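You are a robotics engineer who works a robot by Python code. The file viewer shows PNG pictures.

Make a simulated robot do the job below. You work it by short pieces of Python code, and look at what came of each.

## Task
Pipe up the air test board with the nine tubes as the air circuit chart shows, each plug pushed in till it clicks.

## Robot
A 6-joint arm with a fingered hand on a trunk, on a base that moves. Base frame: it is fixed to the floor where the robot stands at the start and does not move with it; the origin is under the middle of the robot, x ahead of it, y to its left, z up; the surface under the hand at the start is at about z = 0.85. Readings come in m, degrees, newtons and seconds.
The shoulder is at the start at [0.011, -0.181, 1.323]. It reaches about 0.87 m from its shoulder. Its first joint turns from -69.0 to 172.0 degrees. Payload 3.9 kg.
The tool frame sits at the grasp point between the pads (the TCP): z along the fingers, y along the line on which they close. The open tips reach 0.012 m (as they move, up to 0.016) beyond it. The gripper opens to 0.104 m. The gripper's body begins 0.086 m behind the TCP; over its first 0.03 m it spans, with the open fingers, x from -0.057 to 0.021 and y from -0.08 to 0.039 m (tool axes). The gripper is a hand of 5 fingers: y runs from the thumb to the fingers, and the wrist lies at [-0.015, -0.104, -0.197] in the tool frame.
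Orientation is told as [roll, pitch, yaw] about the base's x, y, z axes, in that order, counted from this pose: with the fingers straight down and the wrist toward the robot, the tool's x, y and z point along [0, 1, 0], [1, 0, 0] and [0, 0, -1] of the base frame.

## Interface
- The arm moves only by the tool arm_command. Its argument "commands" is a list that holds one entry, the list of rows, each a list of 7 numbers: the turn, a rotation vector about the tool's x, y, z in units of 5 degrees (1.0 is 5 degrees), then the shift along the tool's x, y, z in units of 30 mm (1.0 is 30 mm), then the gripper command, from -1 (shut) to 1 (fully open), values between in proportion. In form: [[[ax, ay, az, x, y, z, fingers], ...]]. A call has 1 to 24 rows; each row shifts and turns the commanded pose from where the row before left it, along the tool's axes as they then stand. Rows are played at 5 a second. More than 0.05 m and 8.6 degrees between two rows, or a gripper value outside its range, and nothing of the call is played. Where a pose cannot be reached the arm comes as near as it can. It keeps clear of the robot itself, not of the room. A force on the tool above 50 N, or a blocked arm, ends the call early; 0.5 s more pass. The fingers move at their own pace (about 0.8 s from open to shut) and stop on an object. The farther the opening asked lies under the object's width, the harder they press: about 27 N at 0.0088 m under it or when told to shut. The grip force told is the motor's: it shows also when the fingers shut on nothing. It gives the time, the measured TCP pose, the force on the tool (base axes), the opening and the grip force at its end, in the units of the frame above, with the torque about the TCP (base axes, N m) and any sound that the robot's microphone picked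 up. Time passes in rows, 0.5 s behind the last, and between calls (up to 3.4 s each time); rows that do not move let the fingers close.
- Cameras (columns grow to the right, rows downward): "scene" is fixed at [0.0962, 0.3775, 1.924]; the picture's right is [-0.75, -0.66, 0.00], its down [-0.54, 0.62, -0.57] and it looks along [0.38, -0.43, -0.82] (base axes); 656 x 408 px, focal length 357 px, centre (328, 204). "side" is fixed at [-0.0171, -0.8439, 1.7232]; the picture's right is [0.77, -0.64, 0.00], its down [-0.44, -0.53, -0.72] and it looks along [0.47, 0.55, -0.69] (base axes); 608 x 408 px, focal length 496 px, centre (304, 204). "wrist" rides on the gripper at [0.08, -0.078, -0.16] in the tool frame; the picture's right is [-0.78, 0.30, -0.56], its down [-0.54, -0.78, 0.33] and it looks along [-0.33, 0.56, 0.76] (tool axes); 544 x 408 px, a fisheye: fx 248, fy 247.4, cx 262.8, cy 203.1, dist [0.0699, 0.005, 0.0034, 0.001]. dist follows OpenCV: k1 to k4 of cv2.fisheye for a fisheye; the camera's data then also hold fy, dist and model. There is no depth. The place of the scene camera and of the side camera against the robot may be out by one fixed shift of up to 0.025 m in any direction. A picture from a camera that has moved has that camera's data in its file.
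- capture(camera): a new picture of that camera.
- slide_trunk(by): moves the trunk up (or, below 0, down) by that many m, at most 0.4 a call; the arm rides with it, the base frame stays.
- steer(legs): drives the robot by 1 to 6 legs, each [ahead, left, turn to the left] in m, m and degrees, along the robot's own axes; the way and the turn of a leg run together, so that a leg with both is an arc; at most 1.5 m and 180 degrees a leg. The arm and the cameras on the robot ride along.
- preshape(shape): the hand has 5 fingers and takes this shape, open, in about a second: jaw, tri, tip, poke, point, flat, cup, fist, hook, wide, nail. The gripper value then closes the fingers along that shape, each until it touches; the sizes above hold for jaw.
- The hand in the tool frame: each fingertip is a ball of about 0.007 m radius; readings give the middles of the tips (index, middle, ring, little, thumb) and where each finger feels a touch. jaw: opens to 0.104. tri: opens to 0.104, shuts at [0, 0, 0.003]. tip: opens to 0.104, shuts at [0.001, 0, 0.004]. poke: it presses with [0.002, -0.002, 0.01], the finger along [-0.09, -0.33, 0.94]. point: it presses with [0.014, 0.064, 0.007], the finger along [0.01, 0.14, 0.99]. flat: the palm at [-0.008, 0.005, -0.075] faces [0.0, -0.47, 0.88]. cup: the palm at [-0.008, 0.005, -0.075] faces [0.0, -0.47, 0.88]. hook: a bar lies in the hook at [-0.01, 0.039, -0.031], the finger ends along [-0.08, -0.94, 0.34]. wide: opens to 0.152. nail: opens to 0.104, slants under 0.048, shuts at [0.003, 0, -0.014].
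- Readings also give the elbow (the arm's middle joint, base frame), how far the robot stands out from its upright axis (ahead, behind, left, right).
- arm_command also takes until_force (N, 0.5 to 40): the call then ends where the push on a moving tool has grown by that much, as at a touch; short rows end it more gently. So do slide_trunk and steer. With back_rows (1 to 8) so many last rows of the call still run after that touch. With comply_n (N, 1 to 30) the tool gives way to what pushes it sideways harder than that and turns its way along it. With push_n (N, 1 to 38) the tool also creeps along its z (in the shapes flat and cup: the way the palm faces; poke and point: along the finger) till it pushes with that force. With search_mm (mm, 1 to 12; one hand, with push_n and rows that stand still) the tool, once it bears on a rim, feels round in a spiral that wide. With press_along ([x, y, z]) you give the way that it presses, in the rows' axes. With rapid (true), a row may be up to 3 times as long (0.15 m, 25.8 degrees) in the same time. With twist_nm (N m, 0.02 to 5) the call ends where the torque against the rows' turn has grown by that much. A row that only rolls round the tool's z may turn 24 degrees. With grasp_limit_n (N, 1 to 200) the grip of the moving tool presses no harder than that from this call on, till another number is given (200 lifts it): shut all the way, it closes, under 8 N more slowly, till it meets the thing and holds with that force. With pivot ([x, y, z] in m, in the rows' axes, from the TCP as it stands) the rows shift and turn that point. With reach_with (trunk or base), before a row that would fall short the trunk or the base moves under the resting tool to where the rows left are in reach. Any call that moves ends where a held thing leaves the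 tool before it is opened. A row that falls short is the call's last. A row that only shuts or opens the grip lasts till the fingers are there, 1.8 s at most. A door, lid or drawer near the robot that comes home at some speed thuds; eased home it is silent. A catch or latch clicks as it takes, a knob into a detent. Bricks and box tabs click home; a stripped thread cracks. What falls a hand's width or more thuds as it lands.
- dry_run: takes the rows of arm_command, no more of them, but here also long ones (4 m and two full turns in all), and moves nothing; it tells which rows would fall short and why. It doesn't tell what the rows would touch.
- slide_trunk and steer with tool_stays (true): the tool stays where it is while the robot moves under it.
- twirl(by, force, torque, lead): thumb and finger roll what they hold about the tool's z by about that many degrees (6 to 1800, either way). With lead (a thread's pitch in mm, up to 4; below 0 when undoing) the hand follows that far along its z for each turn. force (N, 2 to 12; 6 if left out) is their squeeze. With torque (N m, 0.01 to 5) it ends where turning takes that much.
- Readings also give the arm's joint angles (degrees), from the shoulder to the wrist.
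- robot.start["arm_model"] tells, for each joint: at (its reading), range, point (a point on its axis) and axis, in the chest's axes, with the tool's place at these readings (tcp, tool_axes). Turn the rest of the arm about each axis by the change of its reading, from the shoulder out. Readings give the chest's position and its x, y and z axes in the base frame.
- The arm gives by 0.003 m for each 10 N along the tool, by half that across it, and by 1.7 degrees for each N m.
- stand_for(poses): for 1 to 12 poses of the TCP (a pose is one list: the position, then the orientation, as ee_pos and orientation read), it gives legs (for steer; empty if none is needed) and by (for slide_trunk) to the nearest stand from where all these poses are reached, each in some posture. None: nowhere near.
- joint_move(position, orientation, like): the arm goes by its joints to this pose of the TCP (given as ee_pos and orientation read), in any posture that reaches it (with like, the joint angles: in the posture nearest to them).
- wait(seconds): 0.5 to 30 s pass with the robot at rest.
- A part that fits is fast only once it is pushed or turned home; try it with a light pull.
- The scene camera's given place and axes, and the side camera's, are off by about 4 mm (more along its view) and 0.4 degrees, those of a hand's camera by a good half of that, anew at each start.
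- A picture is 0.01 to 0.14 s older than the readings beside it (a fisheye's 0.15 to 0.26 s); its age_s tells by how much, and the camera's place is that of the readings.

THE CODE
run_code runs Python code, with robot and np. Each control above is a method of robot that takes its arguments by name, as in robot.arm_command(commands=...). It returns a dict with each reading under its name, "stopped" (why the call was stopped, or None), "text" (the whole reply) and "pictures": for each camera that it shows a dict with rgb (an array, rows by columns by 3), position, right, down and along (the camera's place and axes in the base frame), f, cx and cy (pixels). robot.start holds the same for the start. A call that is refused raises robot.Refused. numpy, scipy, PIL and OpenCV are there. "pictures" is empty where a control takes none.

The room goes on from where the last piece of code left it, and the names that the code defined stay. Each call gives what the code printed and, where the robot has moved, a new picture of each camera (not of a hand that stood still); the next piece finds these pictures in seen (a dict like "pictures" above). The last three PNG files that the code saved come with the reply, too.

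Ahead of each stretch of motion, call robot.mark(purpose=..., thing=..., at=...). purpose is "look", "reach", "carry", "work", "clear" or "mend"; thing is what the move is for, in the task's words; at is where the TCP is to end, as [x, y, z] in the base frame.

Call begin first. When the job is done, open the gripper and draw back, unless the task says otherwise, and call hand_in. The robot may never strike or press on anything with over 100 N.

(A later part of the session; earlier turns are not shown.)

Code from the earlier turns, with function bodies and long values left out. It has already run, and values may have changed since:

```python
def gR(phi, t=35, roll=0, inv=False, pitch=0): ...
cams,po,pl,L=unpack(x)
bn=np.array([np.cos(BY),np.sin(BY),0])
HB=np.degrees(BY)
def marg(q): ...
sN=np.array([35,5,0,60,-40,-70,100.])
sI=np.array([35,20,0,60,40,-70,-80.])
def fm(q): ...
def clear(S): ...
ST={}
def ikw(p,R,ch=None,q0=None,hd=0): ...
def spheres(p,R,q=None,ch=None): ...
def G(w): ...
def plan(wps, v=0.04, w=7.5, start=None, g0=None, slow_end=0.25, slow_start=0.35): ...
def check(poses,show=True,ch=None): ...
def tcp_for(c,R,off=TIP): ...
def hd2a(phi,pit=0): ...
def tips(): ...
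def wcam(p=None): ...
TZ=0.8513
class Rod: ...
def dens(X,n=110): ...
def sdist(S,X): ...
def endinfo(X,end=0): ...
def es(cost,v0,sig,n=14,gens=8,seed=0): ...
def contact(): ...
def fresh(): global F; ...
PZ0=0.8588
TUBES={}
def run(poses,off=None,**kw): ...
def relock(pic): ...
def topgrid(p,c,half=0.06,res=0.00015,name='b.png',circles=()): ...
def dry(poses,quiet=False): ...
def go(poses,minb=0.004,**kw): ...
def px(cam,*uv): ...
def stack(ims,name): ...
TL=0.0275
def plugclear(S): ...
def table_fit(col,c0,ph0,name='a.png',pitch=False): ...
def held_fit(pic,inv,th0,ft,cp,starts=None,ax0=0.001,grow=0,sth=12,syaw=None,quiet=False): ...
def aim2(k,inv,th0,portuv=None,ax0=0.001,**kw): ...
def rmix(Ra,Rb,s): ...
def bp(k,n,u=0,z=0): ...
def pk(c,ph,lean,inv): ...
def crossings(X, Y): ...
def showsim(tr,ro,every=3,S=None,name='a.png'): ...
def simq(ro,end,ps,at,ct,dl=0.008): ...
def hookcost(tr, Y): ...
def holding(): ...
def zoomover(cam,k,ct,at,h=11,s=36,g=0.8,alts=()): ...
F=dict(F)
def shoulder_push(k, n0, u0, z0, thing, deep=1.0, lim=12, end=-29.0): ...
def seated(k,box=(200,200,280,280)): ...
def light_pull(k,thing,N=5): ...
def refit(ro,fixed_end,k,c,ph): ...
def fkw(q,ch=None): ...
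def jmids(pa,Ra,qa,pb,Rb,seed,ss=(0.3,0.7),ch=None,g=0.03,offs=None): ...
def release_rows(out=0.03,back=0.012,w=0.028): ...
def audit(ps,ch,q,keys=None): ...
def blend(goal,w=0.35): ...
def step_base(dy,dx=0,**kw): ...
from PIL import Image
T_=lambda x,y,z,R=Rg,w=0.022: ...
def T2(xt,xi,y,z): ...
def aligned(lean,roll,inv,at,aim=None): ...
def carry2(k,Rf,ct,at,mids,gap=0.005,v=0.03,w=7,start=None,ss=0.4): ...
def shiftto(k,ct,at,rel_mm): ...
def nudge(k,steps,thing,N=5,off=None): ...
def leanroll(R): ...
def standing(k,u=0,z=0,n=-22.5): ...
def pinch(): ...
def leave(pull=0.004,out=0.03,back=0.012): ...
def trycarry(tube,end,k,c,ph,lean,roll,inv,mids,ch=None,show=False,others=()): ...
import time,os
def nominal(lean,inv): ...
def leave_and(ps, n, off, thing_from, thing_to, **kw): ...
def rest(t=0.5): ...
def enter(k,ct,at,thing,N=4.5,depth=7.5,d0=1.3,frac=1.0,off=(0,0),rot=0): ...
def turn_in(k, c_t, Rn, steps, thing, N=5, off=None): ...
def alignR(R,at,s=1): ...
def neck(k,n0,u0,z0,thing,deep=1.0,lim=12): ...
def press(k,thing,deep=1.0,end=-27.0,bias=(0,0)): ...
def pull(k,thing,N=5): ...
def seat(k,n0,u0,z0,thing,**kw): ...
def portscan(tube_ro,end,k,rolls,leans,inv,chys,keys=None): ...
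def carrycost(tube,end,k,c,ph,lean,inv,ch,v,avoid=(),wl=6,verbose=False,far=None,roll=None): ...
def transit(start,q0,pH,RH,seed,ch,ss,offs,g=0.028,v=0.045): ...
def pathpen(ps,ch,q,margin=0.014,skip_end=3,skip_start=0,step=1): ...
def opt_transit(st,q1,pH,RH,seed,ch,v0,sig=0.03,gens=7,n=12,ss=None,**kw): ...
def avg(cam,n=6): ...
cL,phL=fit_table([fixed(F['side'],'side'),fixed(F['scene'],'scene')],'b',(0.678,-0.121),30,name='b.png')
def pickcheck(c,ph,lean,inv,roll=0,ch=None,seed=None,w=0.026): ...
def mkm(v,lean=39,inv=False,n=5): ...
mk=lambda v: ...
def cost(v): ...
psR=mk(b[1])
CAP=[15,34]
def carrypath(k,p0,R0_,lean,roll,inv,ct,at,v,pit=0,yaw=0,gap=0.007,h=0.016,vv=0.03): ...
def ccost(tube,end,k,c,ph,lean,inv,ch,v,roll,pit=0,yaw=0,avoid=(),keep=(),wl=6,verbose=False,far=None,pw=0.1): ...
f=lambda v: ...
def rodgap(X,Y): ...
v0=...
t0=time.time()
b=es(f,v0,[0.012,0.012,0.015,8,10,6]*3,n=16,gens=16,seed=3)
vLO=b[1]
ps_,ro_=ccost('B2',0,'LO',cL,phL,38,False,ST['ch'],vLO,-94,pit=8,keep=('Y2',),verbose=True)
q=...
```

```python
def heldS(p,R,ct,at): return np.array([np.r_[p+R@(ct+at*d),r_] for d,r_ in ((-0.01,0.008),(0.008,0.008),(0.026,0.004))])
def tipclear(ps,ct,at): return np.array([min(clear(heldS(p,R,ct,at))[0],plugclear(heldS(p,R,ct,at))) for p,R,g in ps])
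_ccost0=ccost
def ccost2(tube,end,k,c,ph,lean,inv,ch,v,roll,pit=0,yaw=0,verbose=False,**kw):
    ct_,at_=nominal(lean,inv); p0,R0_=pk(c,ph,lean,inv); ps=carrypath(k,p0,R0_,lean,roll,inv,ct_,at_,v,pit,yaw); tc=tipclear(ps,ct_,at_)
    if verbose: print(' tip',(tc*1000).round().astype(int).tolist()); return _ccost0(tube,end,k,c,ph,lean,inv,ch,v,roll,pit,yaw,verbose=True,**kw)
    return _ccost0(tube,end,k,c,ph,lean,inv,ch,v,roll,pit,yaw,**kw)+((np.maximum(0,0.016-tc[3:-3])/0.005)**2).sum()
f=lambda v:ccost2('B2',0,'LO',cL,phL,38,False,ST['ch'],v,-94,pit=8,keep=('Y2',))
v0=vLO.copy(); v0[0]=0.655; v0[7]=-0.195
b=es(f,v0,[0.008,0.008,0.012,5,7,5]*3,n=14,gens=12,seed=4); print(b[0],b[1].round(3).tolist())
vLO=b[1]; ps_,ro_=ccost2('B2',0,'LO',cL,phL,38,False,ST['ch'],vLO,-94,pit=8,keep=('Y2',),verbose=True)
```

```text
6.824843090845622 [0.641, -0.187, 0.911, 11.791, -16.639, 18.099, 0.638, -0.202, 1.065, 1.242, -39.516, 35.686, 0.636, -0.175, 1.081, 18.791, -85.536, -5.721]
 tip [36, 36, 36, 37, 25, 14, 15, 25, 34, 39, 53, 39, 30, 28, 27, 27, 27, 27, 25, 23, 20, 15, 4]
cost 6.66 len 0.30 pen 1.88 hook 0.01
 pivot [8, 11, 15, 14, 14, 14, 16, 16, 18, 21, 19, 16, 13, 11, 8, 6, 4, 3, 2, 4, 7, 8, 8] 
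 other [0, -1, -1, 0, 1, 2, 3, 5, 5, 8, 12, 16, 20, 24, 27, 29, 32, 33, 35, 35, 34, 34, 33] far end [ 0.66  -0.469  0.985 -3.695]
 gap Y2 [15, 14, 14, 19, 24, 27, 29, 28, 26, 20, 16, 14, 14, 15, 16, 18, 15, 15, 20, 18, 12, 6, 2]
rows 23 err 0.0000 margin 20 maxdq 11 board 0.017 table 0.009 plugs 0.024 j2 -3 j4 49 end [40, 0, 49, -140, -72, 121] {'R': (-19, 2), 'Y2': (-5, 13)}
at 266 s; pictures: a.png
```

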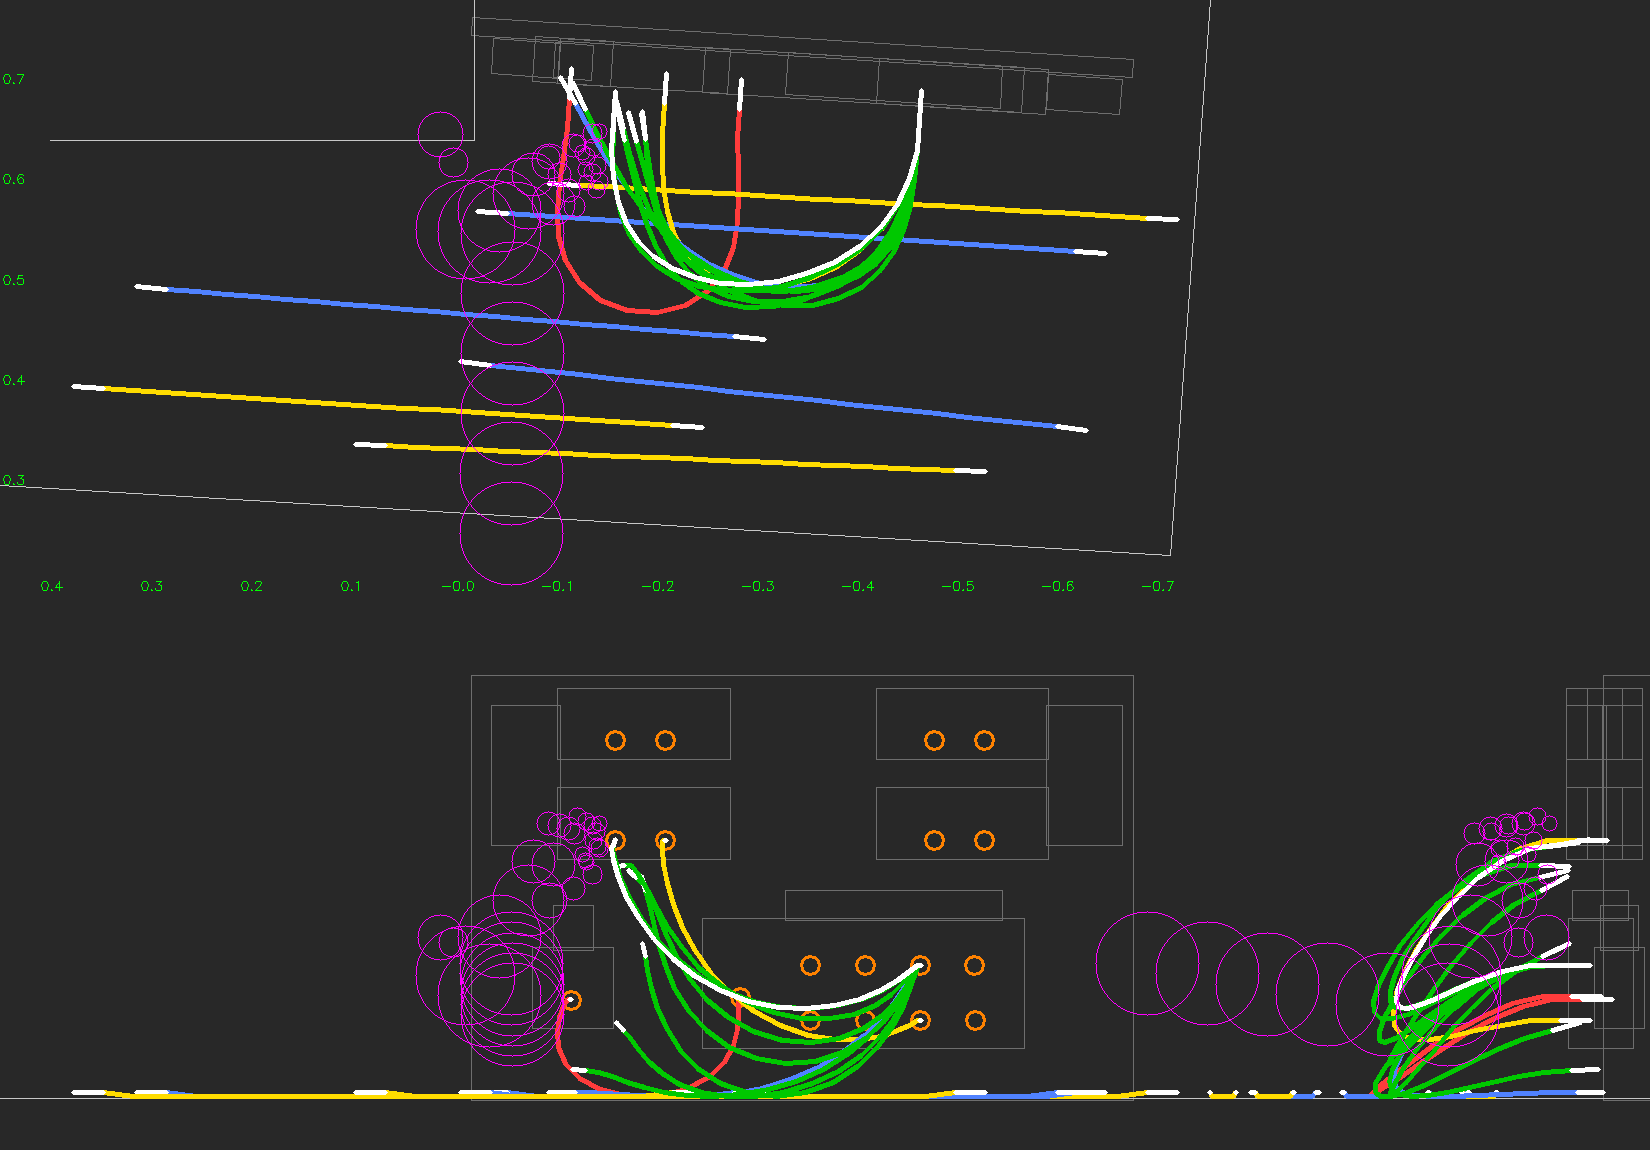

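```python
robot.mark(purpose='mend',thing='blue tube plug that fell',at=psR[-1][0].tolist())
r=go(psR,grasp_limit_n=10)
if r:
    rest(); fresh(); relock(F['wrist'])
    cL2,phL2=table_fit('b',cL,phL,name='a.png',pitch=True)
    topgrid(wcam(F['wrist']),cL,0.05,0.00012,name='b.png',circles=tips())
```

```text
rows 9 ikerr 0.0000 limit margin 13 maxdq 7 board 0.012 table 0.028 min j4 76 min|j6| 57 end [32, -2, 76, -19, -57, 74]
t 267.8 p [0.6745, -0.127, 0.8827] o [38.4, 0.1, -57.8] F [-2.0, -2.9, 3.0] w 0.0261 0.0 q [32, -2, 76, -19, -57, 74] | joints allow a turn about the tool's z of: [100.0, -140.0]
   off goal mm [-0.2 -0.9  1.4] deg [ 0.3 -0.3  0.3]
plug [ 0.6795 -0.1241  0.8588] heading 30.6 [2.7 0.6 1.7]
refined [ 0.6809 -0.1258  0.8489] heading 30.1 [ 1.4 -1.7 -0.4 20.3 -3.8 -9.9] cost 0.60
at 268 s; pictures: scene, wrist, side, a.png, b.png
```

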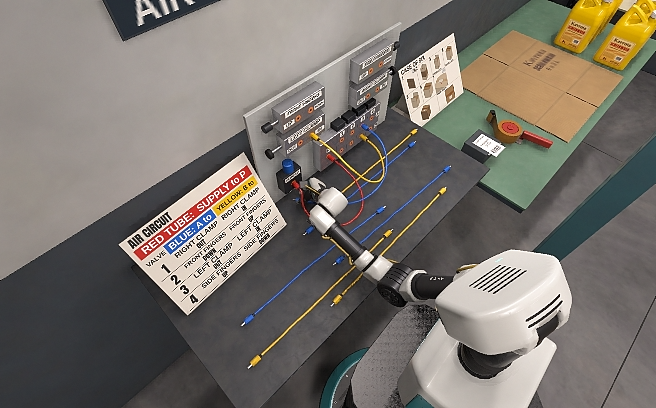

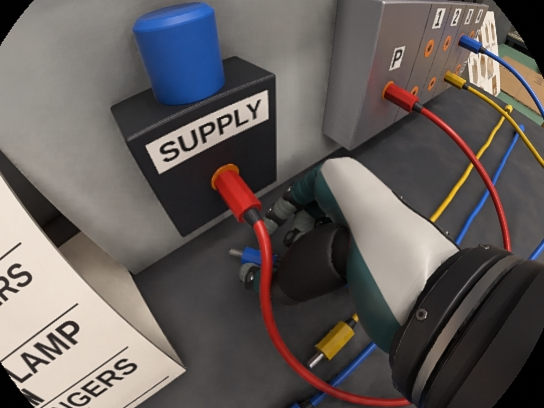

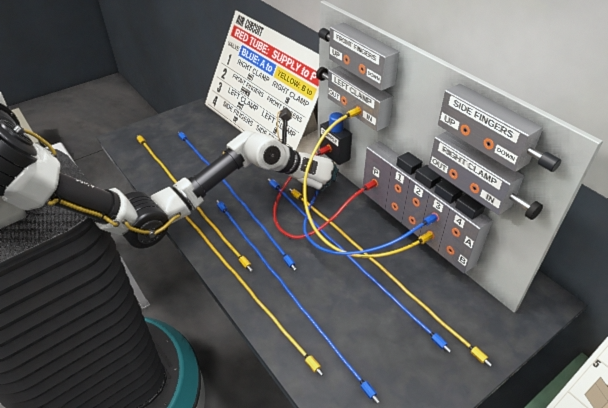

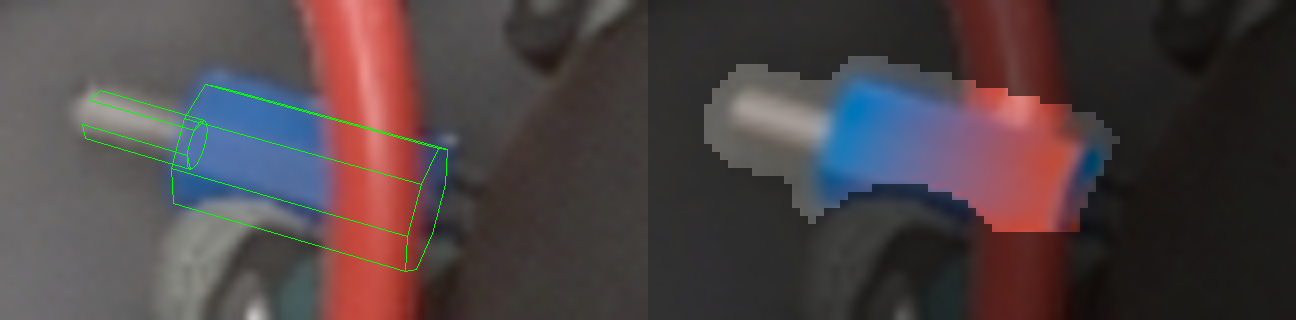

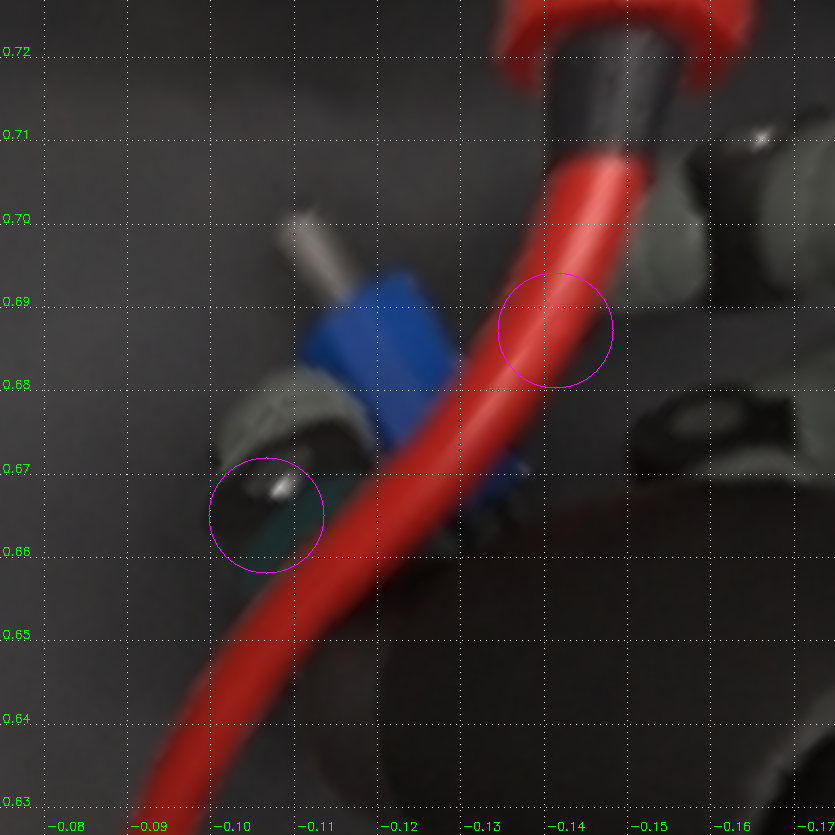

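```python
def grasp2(c,phi,t,inv,thing,back=0.0005,w=0.026,purpose='reach',z=0.8560,lim=10,roll=0,gend=None,shift=(0,0,0)):
    gend=G(0.005) if gend is None else gend
    R=gR(phi,t,roll,inv); y=R[:,1]*[1,1,0]; p=tcp_for(np.r_[(np.array(c)-hd2a(phi)*back)[:2],z],R)-y*0.0012+np.array(shift); d=p-ST['p']; Rs=ST['R']; p_=ST['p']
    ps=[(p_+d*[0.6,0.6,0.15],rmix(Rs,R,0.5),G(w)),(p_+d*[1,1,0.45],rmix(Rs,R,0.95),G(w)),(p_+d*[1,1,0.8],R,G(w-0.003)),(p,R,G(w-0.003)),(p,R,gend),(p,R,gend),(p,R,gend)]
    o=check(ps)
    if o[:,0].max()>0.002 or o[:,3].min()<0.003 or not dry(ps,True): print('NOT RUN'); return
    robot.mark(purpose=purpose,thing=thing,at=p.tolist())
    r=run(ps,grasp_limit_n=lim); print('contact',(ST['p']+ST['R']@contact()),r['fingertips'][0],r['fingertips'][4]); return r
cL=np.array([0.6775,-0.124,PZ0]); phL=30.5
r=grasp2(cL,phL,38,False,'blue tube plug that fell',purpose='mend',z=0.8550)
if r and holding():
    ct,at=nominal(38,False); p0,R0_=ST['p'].copy(),ST['R'].copy()
    vLO=[0.648,-0.18,0.92,16,-15,22, 0.635,-0.195,1.06,9,-46,39, 0.635,-0.172,1.085,4,-84,14]
    psC=carrypath('LO',p0,R0_,38,-94,False,ct,at,vLO,pit=8,gap=0.009); o=check(psC); ok=dry(psC); print((tipclear(psC,ct,at)*1000).round())
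    if ok:
        robot.mark(purpose='carry',thing='blue tube plug to LEFT CLAMP OUT',at=psC[-1][0].tolist())
        r=run([(p0,R0_,-1)]+psC[:4],off=-np.array(ST['r']['wrist_force'])*0.00033,grasp_limit_n=10); print(r['fingertips'][0],r['fingertips'][4])
        fresh(); (c2,a2),im=held_fit(F['wrist'],False,38,np.array(ST['r']['fingertips'])[4],contact(),syaw=5); stack([im],'b.png')
```

```text
rows 7 ikerr 0.0000 limit margin 21 maxdq 2 board 0.015 table 0.004 min j4 72 min|j6| 53 end [31, -2, 72, -22, -53, 78]
t 270.5 p [0.6745, -0.1231, 0.8618] o [38.3, -0.1, -59.4] F [-0.5, 0.0, 4.2] w 0.009 10.5 q [31, -3, 72, -22, -54, 78] | mean force: [-0.51, -0.51, 5.3] / touch: [[0.003, 0.0075, 0.0045], -, -, -, [-0.001, -0.0106, 0.0067]] / joints allow a turn about the tool's z of: [90.0, -140.0]
   off goal mm [0.2 1.4 4.3] deg [ 0.1 -0.3  0.1]
contact [ 0.6774 -0.1196  0.858 ] [0.0018, 0.0111, 0.0038] [0.0016, -0.0137, 0.0031]
rows 22 ikerr 0.0000 limit margin 20 maxdq 12 board 0.015 table 0.011 min j4 49 min|j6| 40 end [40, 0, 49, -140, -72, 121]
every row is in reach
[37. 37. 37. 33. 20.  9. 10. 17. 24. 31. 41. 49. 37. 31. 29. 28. 27. 26. 25. 24. 18.  6.]
t 271.9 p [0.6703, -0.134, 0.8845] o [41.1, -3.2, -62.5] F [0.6, -0.2, -0.7] w 0.0079 4.0 q [29, -3, 77, -27, -53, 82] | touch: [[0.0011, 0.0071, 0.004], -, -, -, [-0.0001, -0.0087, 0.0036]] / joints allow a turn about the tool's z of: [120.0, -170.0]
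   off goal mm [ 0.2 -1.5 -0.7] deg [-0.4  0.3 -0.2]
[0.0008, 0.0121, 0.0052] [0.0003, -0.0134, 0.0034]
held [-0.5 -1.6  1.7 66.2 16.6 17.9] cost 0.564 [(np.float64(1.0), np.float64(66.7), np.float64(16.7)), (np.float64(1.01), np.float64(65.7), np.float64(16.6)), (np.float64(1.05), np.float64(68.5), np.float64(14.6)), (np.float64(1.31), np.float64(19.5), np.float64(6.0)), (np.float64(1.4), np.float64(31.3), np.float64(8.0))]
at 272 s; pictures: scene, wrist, side, b.png
```

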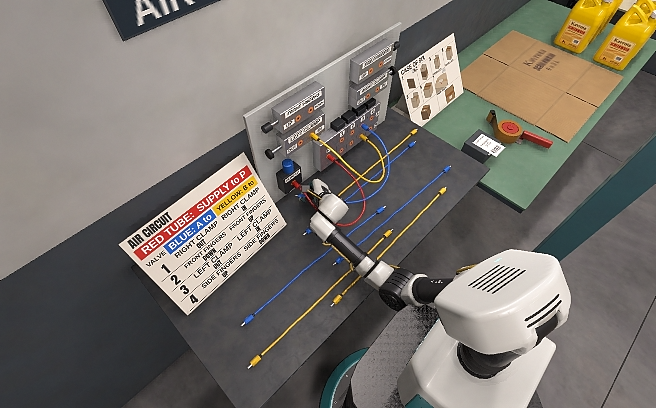

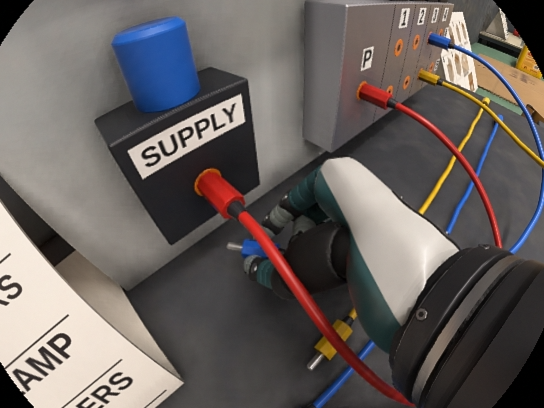

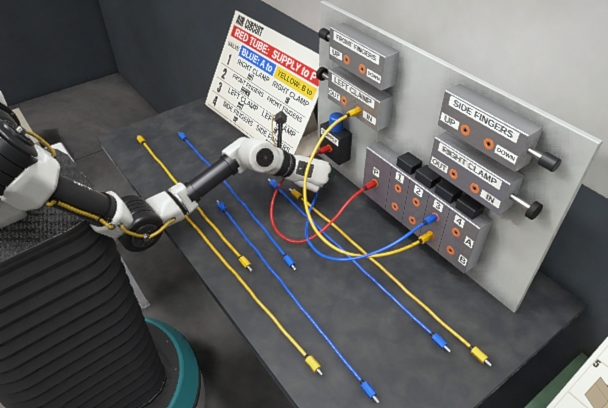

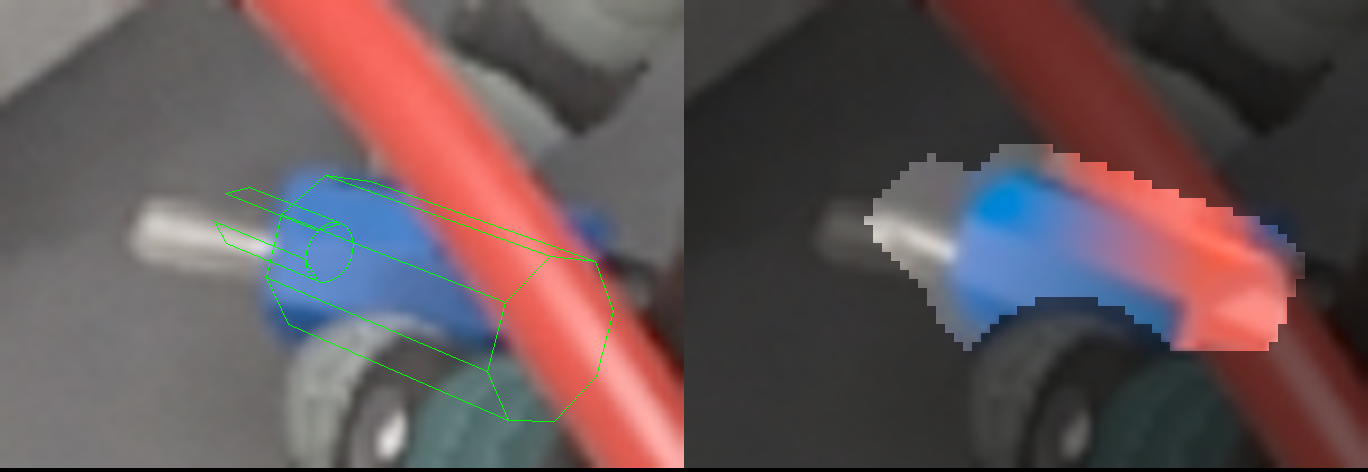

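```python
blend(psC[3]); Rf=gR(HB,38,-94,False,pitch=8); pf=po['LO']-bn*0.009-Rf@(ct+at*TL)
vLO=[0.642,-0.185,0.925,15,-17,23, 0.633,-0.195,1.06,9,-46,39, 0.635,-0.172,1.085,4,-84,14]
ps=plan([(np.array(m[0]),m[1],-1) for m in mkm(vLO,38,False,6)]+[(pf-bn*0.016,Rf,-1),(pf,Rf,-1)],v=0.03,w=7.5,g0=-1,slow_start=0.5)
print((tipclear(ps,ct,at)*1000).round()); ro,tr,Ms=simq(TUBES['B2'],0,psC[:4]+ps,at,ct); print(Ms.round().astype(int).T)
if tipclear(ps,ct,at)[:-2].min()>0.011:
    robot.mark(purpose='carry',thing='blue tube plug to LEFT CLAMP OUT',at=ps[-1][0].tolist())
    r=go(ps,minb=0.01)
    if r:
        TUBES['B2']=ro; print(r['fingertips'][0],r['fingertips'][4]); rest(); ct,at=aim2('LO',False,35,syaw=12,starts=[(35,0),(28,10),(38,-10),(30,22)])
        Image.fromarray(zoomover('side','LO',ct,at,h=13,s=34)).save('c.png')
```

```text
[24. 13. 12. 19. 27. 34. 41. 53. 40. 33. 30. 29. 28. 27. 26. 24. 18.  6.]
[[ 9 12 16 15 14 13 14 14 14 16 17 15 13 11 10  9  9  8  8  9  9  8]
 [ 0  0  0  1  1  2  3  5  5  7 11 14 16 18 21 23 25 27 29 32 34 34]]
rows 18 ikerr 0.0000 limit margin 20 maxdq 13 board 0.025 table 0.020 min j4 48 min|j6| 40 end [40, 0, 48, -140, -72, 121]
t 276.3 p [0.6552, -0.1613, 1.1051] o [157.2, -81.4, 146.9] F [-0.4, -0.1, 0.9] w 0.0064 4.6 q [39, 0, 49, -140, -71, 120] | touch: [[0.0005, 0.0066, 0.0038], -, -, -, [-0.0007, -0.0075, 0.0037]] / joints allow a turn about the tool's z of: [40.0, -60.0]
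   off goal mm [-0.2 -0.7 -1.8] deg [-0.2  0.5  0. ]
[0.0008, 0.0121, 0.0052] [0.0003, -0.0134, 0.0034]
hand [ 0.6571 -0.1615  1.1042] shift [0. 0. 0.] []
held [-1.1 -0.1  4.1 24.8 -0.8 12.3] cost 0.256 [(np.float64(1.0), np.float64(25.0), np.float64(-0.8)), (np.float64(1.01), np.float64(24.7), np.float64(-0.8)), (np.float64(1.05), np.float64(23.6), np.float64(-1.8)), (np.float64(1.33), np.float64(22.7), np.float64(0.2))]
tip (n,u,z) mm [-8.5  3.7 -2.9] pitch 5.6 yaw 13.2
at 277 s; pictures: scene, wrist, side, b.png, a.png, c.png
```

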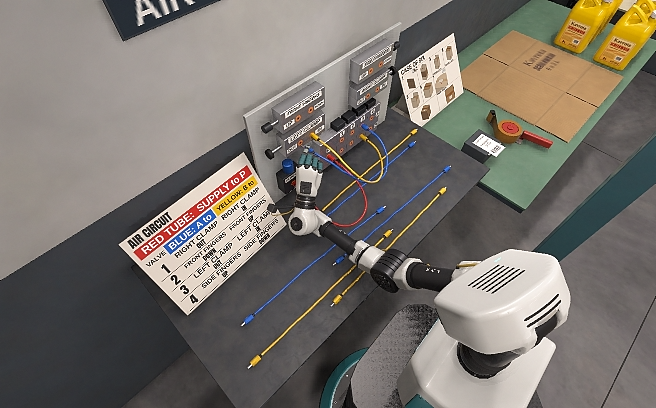

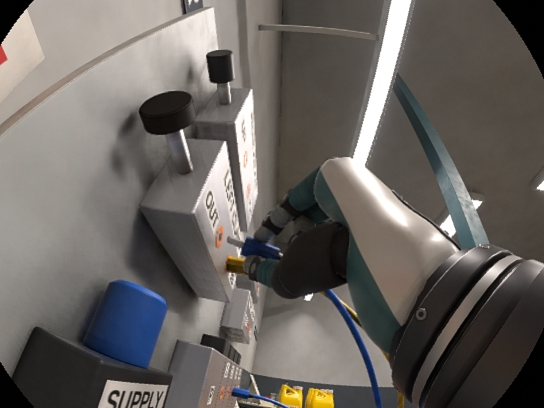

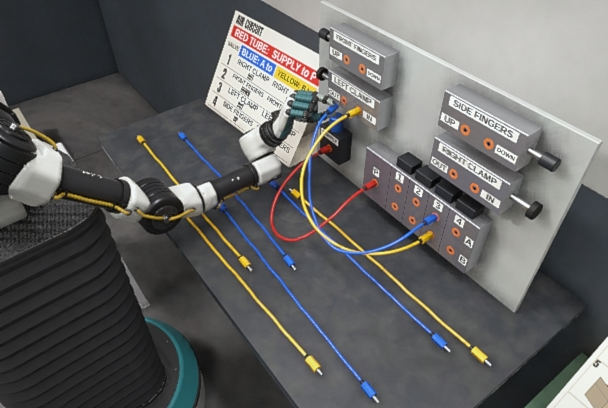

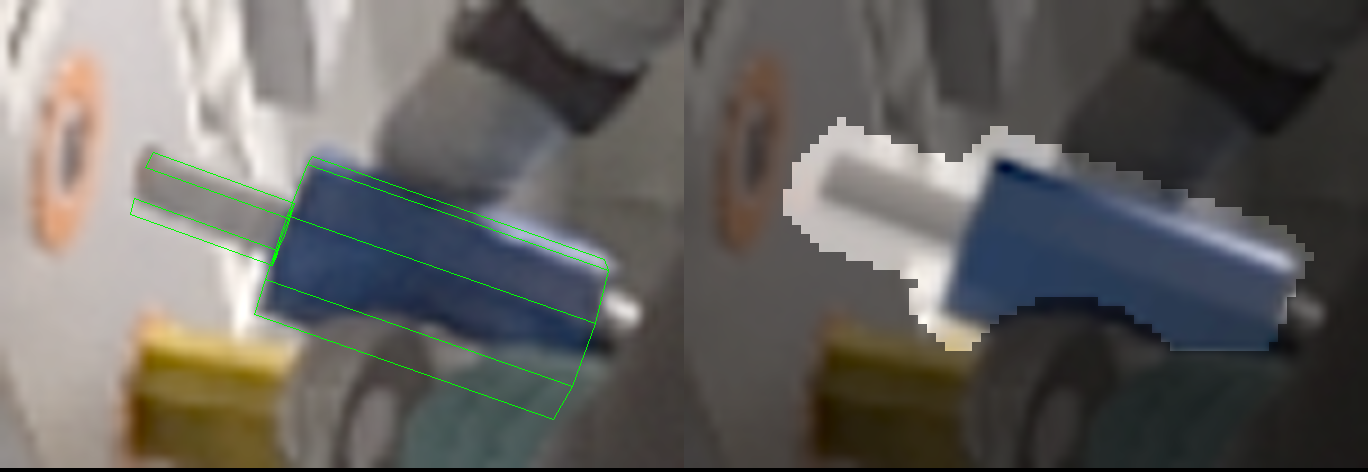

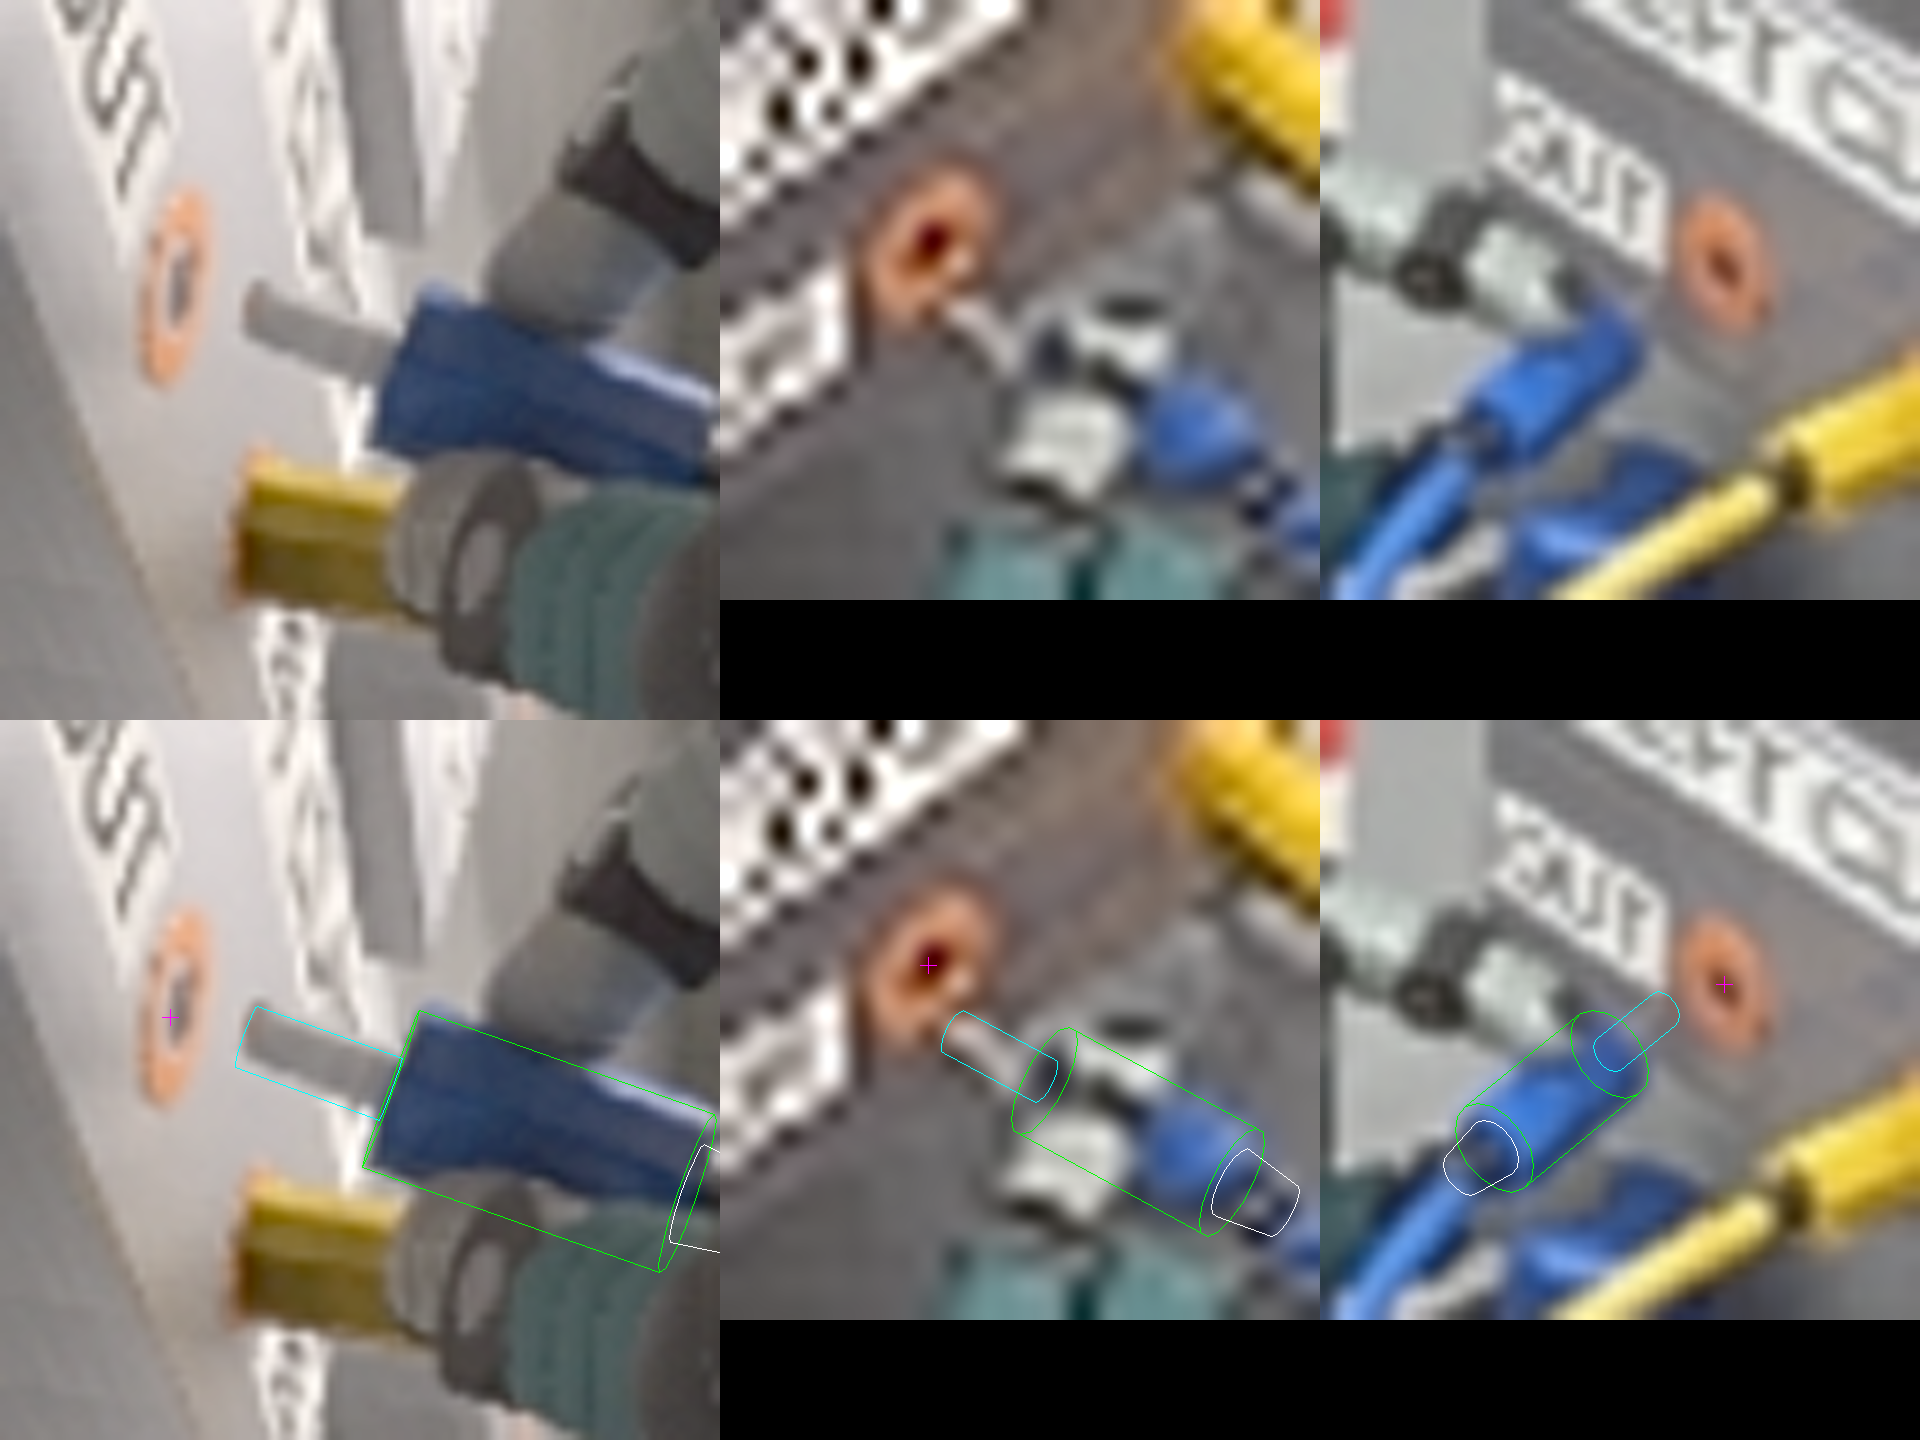

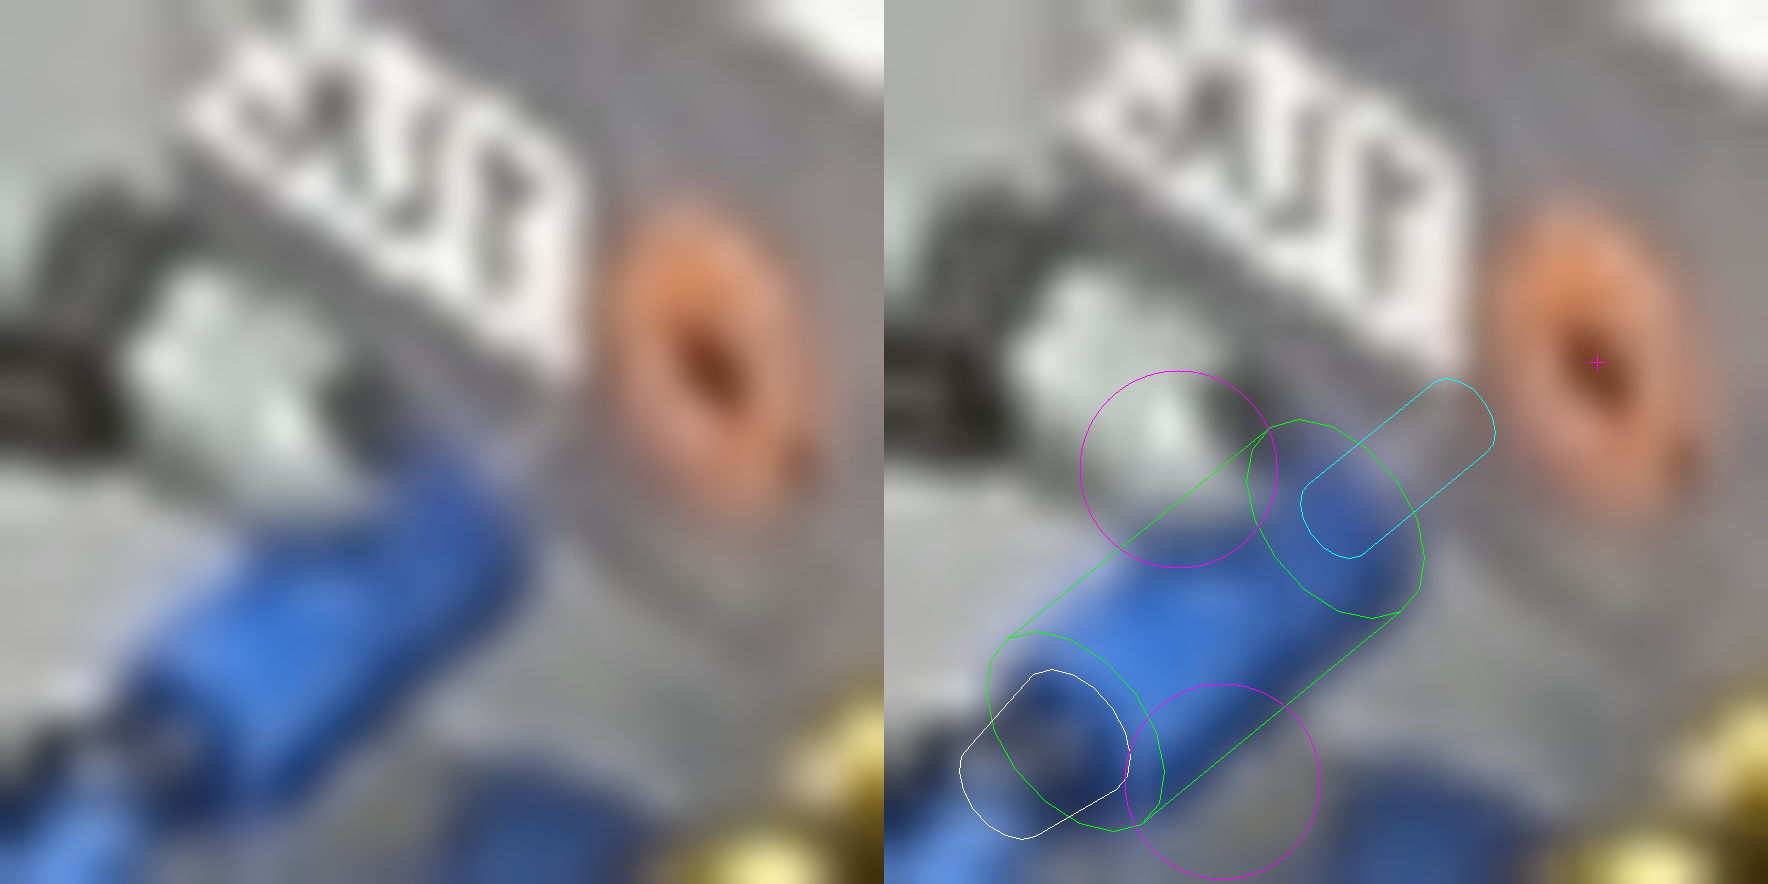

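```python
puv=px('wrist',(176,286)); print(puv)
ct,at=aim2('LO',False,25,portuv=puv,syaw=12,starts=[(25,10),(20,10),(30,0),(24,22)])
for dy_,dp in ((0,0),(-3,0),(-6,0),(-10,0)):
    Rn=gR(HB+dy_,38,-94,False,pitch=dp); p=bp('LO',-22.5)-Rn@ct; q,e=ikw(p,Rn,None,ST['q']); S=spheres(p,Rn,q); print(dy_,dp,round(e,4),fm(q),np.round(clear(S),3),int(sdist(S,TUBES['R'].X)*1000))
```

```text
[219.5556 236.7778]
hand [ 0.6573 -0.1618  1.1032] shift [ 0.2 -0.3 -0.9] ['LO']
held [-0.3  0.   4.3 21.2  1.7 13.7] cost 0.395 [(np.float64(1.0), np.float64(20.7), np.float64(1.7)), (np.float64(1.02), np.float64(21.6), np.float64(1.9)), (np.float64(1.02), np.float64(20.7), np.float64(1.2)), (np.float64(1.03), np.float64(21.7), np.float64(1.8))]
tip (n,u,z) mm [-8.2  5.5 -2.7] pitch 7.6 yaw 17.2
0 0 0.0 [38, -1, 54, -137, -63, 112] [0.023 0.05 ] 9
-3 0 0.0 [40, -1, 51, -136, -66, 110] [0.023 0.049] 12
-6 0 0.0 [42, -2, 47, -136, -70, 109] [0.022 0.049] 16
-10 0 0.0 [46, -3, 41, -136, -75, 108] [0.019 0.048] 21
at 281 s; pictures: b.png, a.png
```

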